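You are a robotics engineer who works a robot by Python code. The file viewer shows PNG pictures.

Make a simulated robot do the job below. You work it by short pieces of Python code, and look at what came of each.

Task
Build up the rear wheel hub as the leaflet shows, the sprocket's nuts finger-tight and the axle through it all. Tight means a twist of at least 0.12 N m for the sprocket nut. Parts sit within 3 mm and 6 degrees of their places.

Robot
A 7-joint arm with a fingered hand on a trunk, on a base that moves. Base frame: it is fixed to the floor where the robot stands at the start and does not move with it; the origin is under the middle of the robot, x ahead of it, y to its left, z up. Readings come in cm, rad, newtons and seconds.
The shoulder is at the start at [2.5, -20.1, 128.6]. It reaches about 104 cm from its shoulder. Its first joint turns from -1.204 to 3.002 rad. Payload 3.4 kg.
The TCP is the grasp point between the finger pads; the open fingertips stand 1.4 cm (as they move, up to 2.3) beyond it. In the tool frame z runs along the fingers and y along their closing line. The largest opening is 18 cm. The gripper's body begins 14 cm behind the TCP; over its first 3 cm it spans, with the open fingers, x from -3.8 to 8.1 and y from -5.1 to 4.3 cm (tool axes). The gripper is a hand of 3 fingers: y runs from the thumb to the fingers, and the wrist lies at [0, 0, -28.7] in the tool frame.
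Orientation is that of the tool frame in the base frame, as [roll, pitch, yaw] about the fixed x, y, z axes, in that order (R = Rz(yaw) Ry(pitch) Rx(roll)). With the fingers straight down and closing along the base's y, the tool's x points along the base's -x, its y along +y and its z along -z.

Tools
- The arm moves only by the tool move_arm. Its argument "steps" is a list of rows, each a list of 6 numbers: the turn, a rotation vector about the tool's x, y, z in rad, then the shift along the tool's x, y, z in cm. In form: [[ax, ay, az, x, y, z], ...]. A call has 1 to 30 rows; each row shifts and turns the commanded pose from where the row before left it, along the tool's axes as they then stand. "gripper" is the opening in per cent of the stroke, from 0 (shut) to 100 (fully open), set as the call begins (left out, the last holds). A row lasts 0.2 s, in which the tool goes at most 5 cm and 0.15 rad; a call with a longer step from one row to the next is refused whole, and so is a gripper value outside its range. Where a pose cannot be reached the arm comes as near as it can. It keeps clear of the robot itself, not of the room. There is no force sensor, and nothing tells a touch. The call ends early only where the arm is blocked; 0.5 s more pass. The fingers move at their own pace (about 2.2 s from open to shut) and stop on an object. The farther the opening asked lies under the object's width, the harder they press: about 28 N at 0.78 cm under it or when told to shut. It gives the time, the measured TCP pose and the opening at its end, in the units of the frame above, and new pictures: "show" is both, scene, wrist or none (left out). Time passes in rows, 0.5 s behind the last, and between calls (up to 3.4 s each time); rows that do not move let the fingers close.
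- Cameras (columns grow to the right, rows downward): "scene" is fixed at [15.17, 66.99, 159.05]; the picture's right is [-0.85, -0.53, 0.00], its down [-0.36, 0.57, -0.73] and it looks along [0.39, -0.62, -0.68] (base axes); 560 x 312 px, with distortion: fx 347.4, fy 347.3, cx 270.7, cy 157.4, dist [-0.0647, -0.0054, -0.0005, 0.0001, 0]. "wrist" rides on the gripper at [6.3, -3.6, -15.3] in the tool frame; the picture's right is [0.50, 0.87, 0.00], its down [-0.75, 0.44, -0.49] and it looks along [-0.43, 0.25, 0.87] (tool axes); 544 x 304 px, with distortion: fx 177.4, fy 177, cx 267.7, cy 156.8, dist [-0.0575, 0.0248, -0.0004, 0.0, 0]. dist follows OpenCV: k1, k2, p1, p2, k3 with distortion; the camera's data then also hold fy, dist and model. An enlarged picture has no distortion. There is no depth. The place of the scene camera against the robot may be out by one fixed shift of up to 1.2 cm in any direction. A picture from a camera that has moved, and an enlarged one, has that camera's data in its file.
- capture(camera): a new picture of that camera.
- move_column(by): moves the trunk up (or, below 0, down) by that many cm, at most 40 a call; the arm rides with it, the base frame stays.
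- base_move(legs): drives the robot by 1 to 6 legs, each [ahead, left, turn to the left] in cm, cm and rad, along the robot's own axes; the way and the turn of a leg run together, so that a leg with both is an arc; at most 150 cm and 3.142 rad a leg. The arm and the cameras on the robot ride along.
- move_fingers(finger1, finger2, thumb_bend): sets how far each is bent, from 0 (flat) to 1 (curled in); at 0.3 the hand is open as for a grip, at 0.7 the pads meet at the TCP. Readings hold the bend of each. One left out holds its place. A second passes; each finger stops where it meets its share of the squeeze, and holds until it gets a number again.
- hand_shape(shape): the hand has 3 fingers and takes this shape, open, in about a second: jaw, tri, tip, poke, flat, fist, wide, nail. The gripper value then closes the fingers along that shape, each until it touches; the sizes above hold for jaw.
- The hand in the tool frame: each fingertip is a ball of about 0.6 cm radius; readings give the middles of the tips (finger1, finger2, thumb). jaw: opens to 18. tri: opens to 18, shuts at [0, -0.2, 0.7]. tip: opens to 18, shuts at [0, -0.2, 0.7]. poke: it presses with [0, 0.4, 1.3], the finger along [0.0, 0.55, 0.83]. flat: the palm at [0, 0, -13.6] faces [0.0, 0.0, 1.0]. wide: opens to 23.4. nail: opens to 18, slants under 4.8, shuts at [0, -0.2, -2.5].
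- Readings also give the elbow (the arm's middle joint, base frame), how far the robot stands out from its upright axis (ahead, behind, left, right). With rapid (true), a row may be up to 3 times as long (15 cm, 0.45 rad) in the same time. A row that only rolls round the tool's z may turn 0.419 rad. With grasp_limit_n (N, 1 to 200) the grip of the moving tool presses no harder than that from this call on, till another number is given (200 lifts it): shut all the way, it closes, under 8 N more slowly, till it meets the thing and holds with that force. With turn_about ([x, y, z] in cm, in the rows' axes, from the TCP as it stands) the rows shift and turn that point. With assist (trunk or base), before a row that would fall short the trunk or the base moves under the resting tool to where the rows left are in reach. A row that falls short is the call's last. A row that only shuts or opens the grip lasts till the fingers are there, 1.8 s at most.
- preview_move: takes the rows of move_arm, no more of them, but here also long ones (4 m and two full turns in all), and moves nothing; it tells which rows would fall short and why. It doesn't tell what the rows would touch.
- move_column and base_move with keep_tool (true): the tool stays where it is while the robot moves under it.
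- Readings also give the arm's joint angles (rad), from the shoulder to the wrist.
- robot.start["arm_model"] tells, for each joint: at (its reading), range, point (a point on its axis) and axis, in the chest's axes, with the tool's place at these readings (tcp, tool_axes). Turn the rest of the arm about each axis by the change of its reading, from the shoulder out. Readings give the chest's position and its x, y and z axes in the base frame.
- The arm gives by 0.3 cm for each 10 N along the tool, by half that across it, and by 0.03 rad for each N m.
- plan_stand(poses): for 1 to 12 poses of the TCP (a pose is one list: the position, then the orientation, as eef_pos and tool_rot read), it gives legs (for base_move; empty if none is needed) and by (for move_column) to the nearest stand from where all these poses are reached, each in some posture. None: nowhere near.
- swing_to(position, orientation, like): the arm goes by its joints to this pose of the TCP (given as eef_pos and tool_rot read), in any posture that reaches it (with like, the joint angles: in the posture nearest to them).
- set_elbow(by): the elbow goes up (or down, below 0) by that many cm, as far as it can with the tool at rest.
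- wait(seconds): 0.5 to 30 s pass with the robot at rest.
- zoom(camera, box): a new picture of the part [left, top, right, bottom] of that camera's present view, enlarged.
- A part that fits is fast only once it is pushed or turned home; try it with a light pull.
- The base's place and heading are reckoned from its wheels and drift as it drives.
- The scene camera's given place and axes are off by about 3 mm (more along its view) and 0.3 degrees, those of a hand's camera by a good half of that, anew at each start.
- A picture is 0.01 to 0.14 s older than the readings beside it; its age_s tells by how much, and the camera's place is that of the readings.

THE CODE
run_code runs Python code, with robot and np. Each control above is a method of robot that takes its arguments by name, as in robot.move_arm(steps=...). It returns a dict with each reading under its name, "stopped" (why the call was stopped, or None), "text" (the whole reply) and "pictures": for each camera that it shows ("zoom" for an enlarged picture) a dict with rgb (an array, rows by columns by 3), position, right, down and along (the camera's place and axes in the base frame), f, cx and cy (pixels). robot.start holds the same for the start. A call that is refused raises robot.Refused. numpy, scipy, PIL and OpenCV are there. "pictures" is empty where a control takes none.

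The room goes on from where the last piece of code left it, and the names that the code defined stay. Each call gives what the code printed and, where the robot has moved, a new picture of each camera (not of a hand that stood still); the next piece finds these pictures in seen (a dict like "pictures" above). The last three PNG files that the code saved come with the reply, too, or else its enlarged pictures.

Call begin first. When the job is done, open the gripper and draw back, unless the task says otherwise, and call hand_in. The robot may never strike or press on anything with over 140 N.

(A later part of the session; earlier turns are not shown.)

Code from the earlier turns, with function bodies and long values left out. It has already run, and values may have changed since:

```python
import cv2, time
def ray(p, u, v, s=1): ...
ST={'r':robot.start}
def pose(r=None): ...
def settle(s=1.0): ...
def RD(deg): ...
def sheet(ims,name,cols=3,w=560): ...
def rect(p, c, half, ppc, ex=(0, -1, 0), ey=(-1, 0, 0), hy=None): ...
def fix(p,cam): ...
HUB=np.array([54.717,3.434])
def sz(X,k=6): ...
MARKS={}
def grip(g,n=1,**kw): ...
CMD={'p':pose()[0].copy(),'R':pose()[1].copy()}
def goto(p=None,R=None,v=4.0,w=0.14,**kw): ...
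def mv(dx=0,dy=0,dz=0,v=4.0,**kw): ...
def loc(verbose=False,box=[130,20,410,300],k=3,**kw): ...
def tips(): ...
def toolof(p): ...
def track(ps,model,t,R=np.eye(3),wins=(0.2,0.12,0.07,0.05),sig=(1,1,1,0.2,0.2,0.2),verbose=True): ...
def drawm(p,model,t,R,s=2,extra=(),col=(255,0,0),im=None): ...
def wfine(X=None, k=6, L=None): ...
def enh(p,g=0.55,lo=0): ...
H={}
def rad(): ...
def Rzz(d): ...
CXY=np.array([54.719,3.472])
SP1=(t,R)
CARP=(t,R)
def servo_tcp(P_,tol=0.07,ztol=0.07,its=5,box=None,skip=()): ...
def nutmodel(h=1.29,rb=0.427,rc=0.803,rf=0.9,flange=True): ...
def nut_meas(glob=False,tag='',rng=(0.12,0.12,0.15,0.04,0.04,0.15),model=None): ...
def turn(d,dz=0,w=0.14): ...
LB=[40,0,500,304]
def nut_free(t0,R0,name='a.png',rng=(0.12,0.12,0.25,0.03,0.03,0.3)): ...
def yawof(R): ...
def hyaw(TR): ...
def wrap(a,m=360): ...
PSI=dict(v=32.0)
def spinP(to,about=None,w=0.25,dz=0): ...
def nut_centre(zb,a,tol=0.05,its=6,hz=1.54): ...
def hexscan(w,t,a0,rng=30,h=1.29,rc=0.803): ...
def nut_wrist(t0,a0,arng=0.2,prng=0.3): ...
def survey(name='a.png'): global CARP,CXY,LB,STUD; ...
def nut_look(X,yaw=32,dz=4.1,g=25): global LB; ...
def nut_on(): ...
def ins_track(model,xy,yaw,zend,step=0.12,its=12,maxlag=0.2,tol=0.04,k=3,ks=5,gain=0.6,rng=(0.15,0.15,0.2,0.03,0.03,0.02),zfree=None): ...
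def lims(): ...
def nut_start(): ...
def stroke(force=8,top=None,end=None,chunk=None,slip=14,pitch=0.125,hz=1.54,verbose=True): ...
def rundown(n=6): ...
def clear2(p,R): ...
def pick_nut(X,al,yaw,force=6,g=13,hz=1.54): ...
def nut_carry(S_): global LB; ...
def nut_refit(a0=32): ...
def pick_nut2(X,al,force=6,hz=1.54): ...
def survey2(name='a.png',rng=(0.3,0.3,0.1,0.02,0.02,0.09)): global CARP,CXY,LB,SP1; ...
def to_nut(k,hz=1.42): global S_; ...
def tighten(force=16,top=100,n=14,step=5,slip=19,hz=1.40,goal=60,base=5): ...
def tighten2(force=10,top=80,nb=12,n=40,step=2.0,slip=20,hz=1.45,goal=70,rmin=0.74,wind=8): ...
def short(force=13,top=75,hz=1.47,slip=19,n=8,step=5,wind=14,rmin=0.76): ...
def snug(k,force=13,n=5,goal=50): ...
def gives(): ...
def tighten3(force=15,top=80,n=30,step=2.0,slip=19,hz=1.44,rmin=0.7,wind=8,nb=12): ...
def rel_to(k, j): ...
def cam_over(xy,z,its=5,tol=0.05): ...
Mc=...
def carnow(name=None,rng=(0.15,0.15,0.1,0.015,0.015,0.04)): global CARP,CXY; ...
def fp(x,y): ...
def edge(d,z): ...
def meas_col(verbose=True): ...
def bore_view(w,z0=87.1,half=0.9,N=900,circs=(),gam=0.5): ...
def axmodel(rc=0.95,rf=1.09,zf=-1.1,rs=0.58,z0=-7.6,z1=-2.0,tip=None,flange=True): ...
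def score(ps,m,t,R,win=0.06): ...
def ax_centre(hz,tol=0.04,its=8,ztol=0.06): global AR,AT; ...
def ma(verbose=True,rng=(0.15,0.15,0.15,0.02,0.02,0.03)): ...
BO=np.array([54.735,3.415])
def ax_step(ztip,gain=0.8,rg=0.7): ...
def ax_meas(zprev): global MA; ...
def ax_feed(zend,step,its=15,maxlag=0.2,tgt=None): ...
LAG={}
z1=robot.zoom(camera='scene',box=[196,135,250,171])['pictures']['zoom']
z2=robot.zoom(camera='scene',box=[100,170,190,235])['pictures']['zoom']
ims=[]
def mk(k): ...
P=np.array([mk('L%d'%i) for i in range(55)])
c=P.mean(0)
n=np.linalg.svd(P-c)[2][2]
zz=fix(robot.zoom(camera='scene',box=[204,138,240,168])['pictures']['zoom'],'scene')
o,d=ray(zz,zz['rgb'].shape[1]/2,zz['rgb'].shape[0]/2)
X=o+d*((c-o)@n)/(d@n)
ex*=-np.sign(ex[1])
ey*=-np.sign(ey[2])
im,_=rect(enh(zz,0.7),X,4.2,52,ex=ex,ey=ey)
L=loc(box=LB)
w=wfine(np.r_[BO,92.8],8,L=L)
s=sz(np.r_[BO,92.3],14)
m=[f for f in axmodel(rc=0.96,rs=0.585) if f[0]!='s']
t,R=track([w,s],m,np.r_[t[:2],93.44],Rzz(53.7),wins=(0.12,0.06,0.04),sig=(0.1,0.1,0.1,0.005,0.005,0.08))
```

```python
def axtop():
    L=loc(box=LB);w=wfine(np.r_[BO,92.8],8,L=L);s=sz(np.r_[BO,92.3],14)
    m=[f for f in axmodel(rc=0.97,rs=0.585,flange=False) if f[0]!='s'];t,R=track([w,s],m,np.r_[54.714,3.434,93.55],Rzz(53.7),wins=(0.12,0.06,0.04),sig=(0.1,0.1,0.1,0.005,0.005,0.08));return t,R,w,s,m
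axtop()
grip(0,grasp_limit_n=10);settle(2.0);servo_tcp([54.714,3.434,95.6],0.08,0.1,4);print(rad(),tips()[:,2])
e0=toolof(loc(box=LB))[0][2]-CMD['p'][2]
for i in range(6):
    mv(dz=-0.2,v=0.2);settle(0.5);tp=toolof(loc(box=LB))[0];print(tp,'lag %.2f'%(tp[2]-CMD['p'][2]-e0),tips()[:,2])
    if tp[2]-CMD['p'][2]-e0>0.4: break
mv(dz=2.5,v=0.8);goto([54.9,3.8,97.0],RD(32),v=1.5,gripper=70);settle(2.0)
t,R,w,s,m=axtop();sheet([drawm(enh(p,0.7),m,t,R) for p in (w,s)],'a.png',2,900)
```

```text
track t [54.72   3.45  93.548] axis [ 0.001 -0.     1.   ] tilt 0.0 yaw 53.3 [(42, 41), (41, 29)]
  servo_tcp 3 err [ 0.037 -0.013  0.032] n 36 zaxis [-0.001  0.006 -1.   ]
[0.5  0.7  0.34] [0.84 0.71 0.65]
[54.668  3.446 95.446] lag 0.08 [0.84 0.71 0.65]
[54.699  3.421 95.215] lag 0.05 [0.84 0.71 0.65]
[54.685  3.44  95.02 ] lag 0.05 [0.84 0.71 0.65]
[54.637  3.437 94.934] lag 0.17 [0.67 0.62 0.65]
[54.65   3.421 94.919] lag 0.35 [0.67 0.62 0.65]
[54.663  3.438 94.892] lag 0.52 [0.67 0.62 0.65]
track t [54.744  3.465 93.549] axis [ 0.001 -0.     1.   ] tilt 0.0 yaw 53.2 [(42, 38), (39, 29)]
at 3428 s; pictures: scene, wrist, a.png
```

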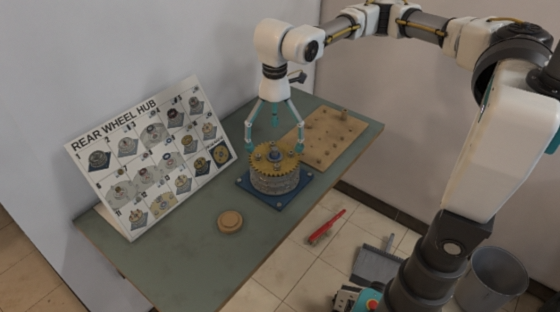

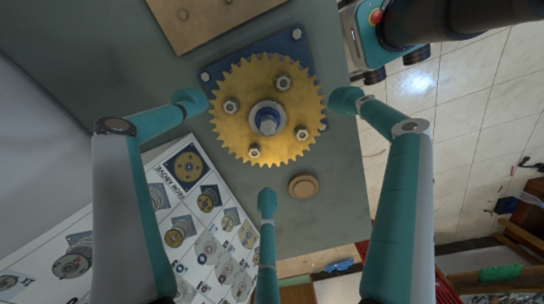

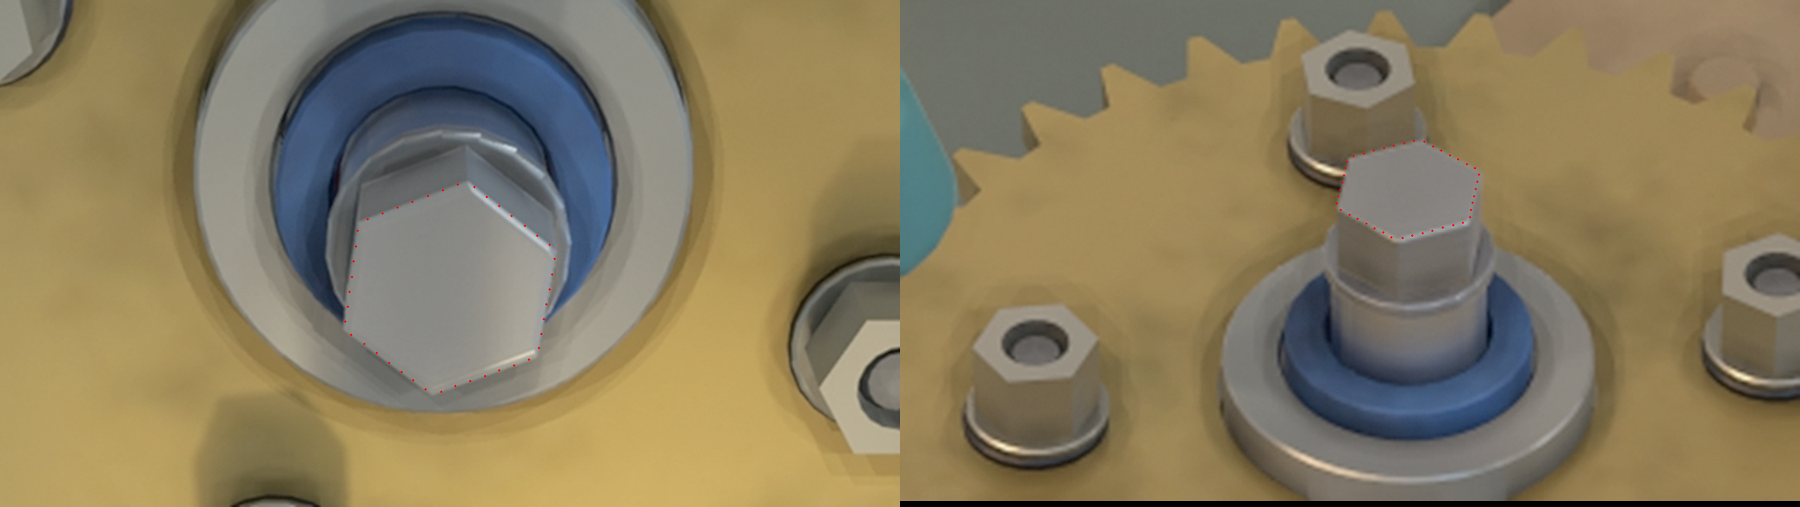

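```python
Mc0=Mc
survey2();print('carrier off',np.array(HUB[:2])-CXY,yawof(CARP[1]),'sprocket',SP1[0],yawof(SP1[1]))
```

```text
track t [54.768  3.43  89.477] axis [-0.001  0.001  1.   ] tilt 0.1 yaw -5.2 [(281, 225), (283, 235)]
track t [54.775  3.458 89.505] axis [-0. -0.  1.] tilt 0.0 yaw -5.8 [(217, 201), (241, 222)]
nut 0 [58.428  6.508 90.207] a 38.4 (rel. carrier 43.5) was (array([58.436,  6.505, 90.204]), np.float64(37.860094929575226))
nut 1 [51.696  7.117 90.203] a 31.8 (rel. carrier 37.0) was (array([51.713,  7.109, 90.194]), np.float64(31.814111367589113))
nut 2 [51.09   0.385 90.196] a 58.7 (rel. carrier 3.8) was (array([51.107,  0.385, 90.194]), np.float64(58.65107981263152))
nut 3 [57.828 -0.217 90.196] a 70.2 (rel. carrier 15.4) was (array([57.842, -0.217, 90.195]), np.float64(70.24745215945069))
carrier off [-0.051  0.004] -5.163062779683832 sprocket [54.775  3.458 89.505] -5.847627307811186
at 3430 s; pictures: scene, wrist, a.png
```

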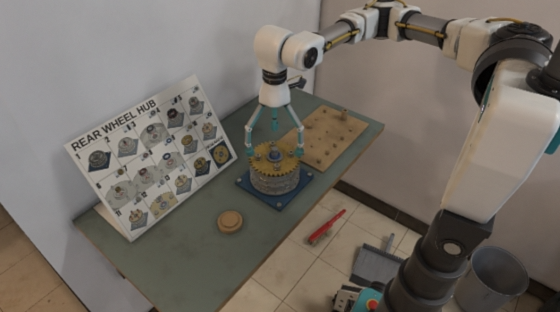

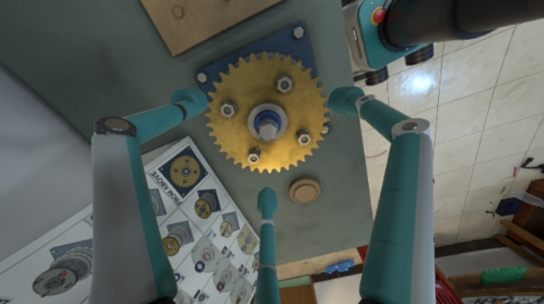

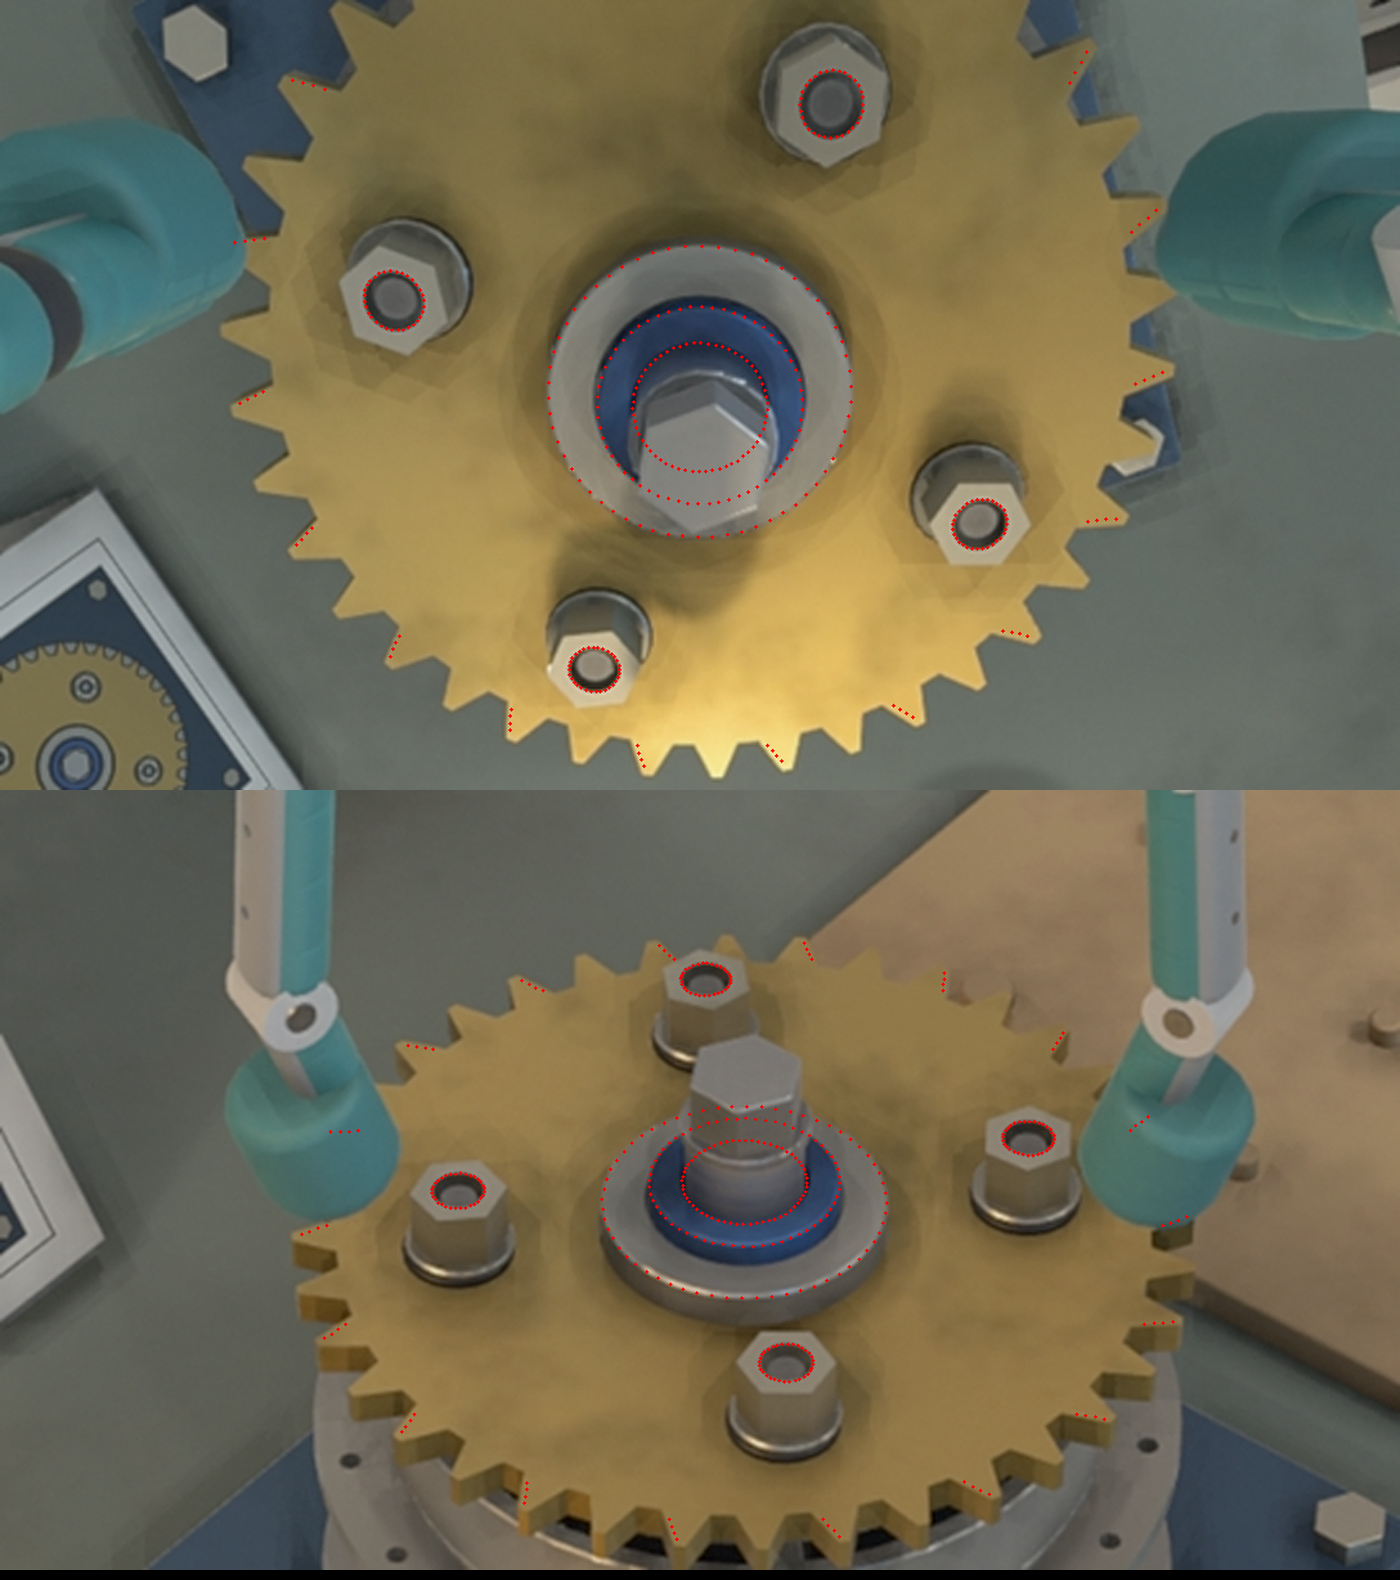

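```python
mv(dz=110-CMD['p'][2],v=2);goto([50,-22,112],RD(32),v=3,gripper=100,grasp_limit_n=200);settle(3)
now=robot.capture(camera='scene')['pictures']['scene']['rgb'];st=robot.start['pictures']['scene']['rgb']
z=sz(np.r_[HUB[:2],87],5)
sheet([st,now,enh(z,0.75)['rgb'],enh(sz(np.array([56,-24,81]),4),0.75)['rgb']],'a.png',2,900);print(pose()[0],ST['r']['width'])
```

```text
[ 49.71 -22.26 111.91] 18.01
at 3438 s; pictures: scene, wrist, a.png
```

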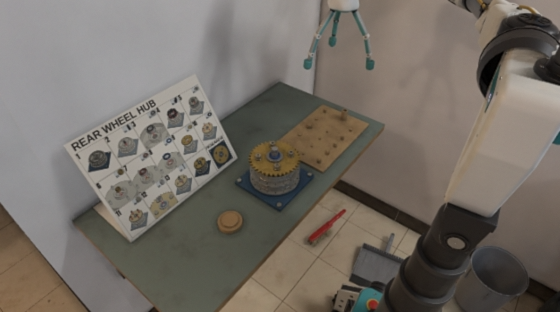

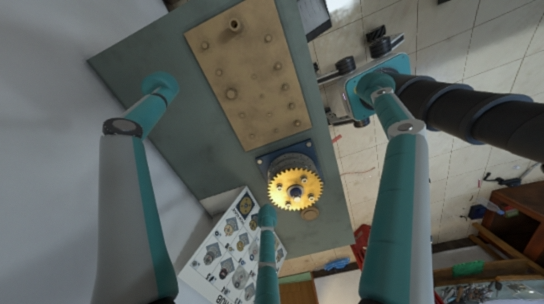

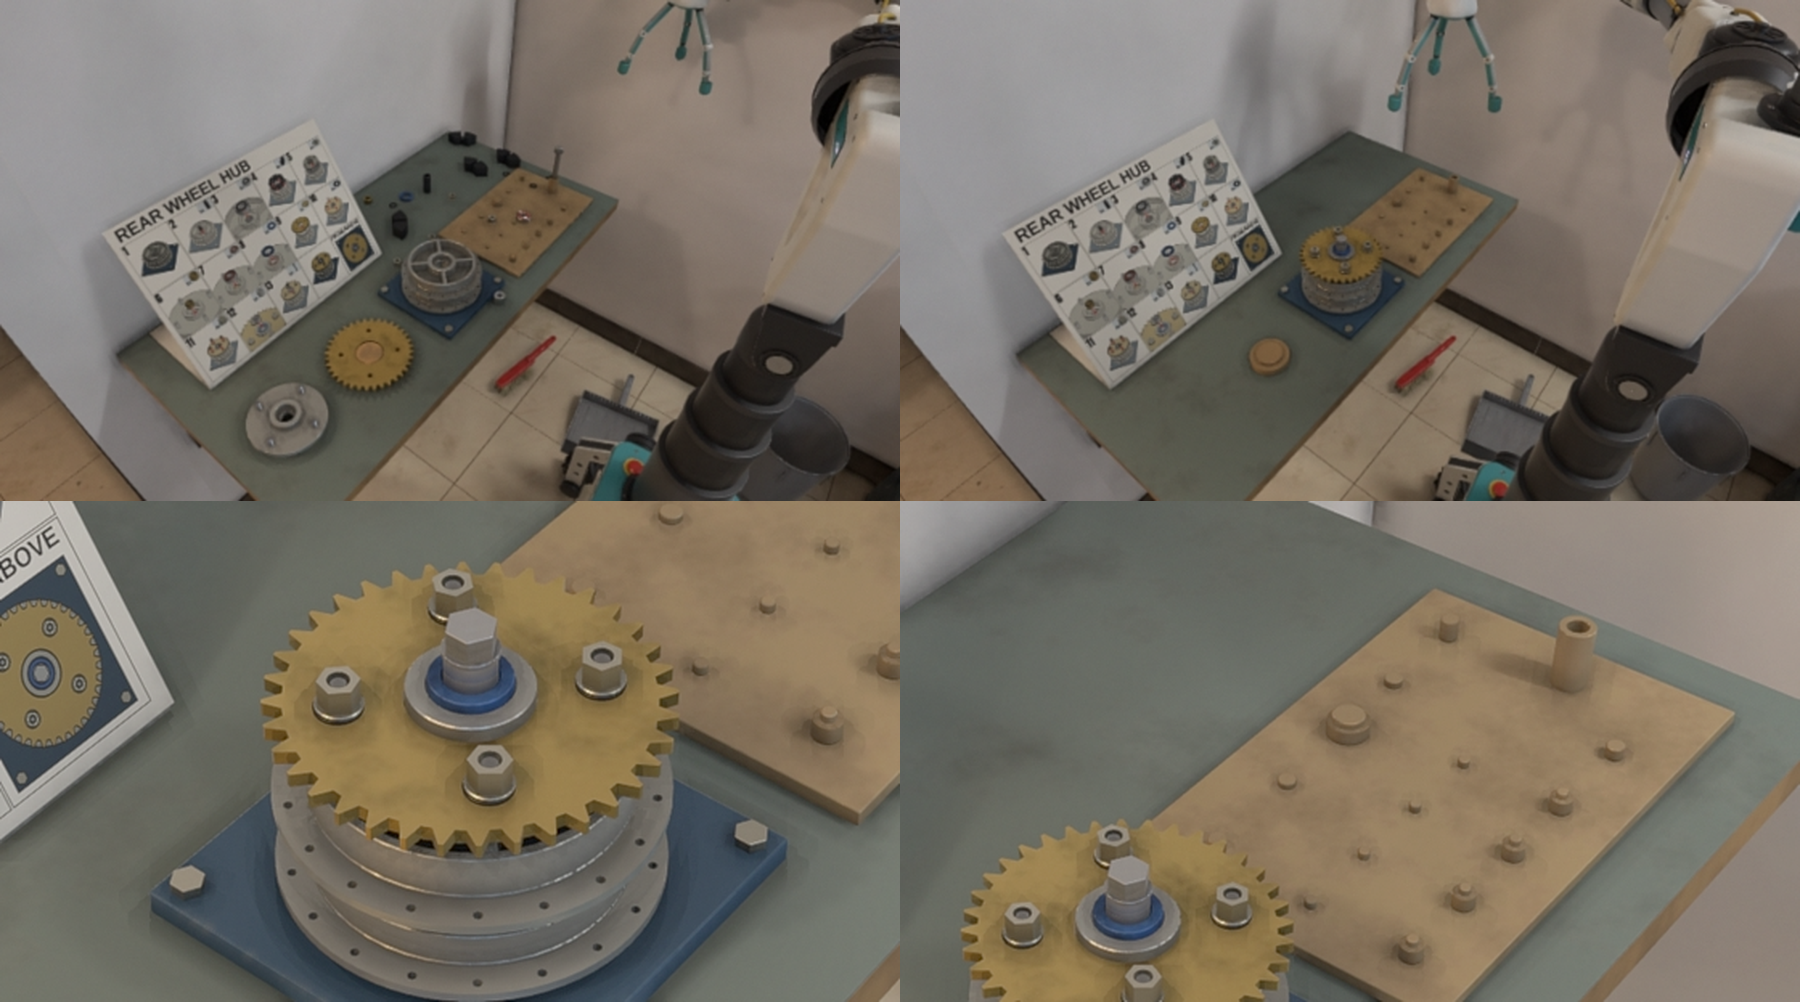

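Request:
hand_in()

```text
Handed in.
```

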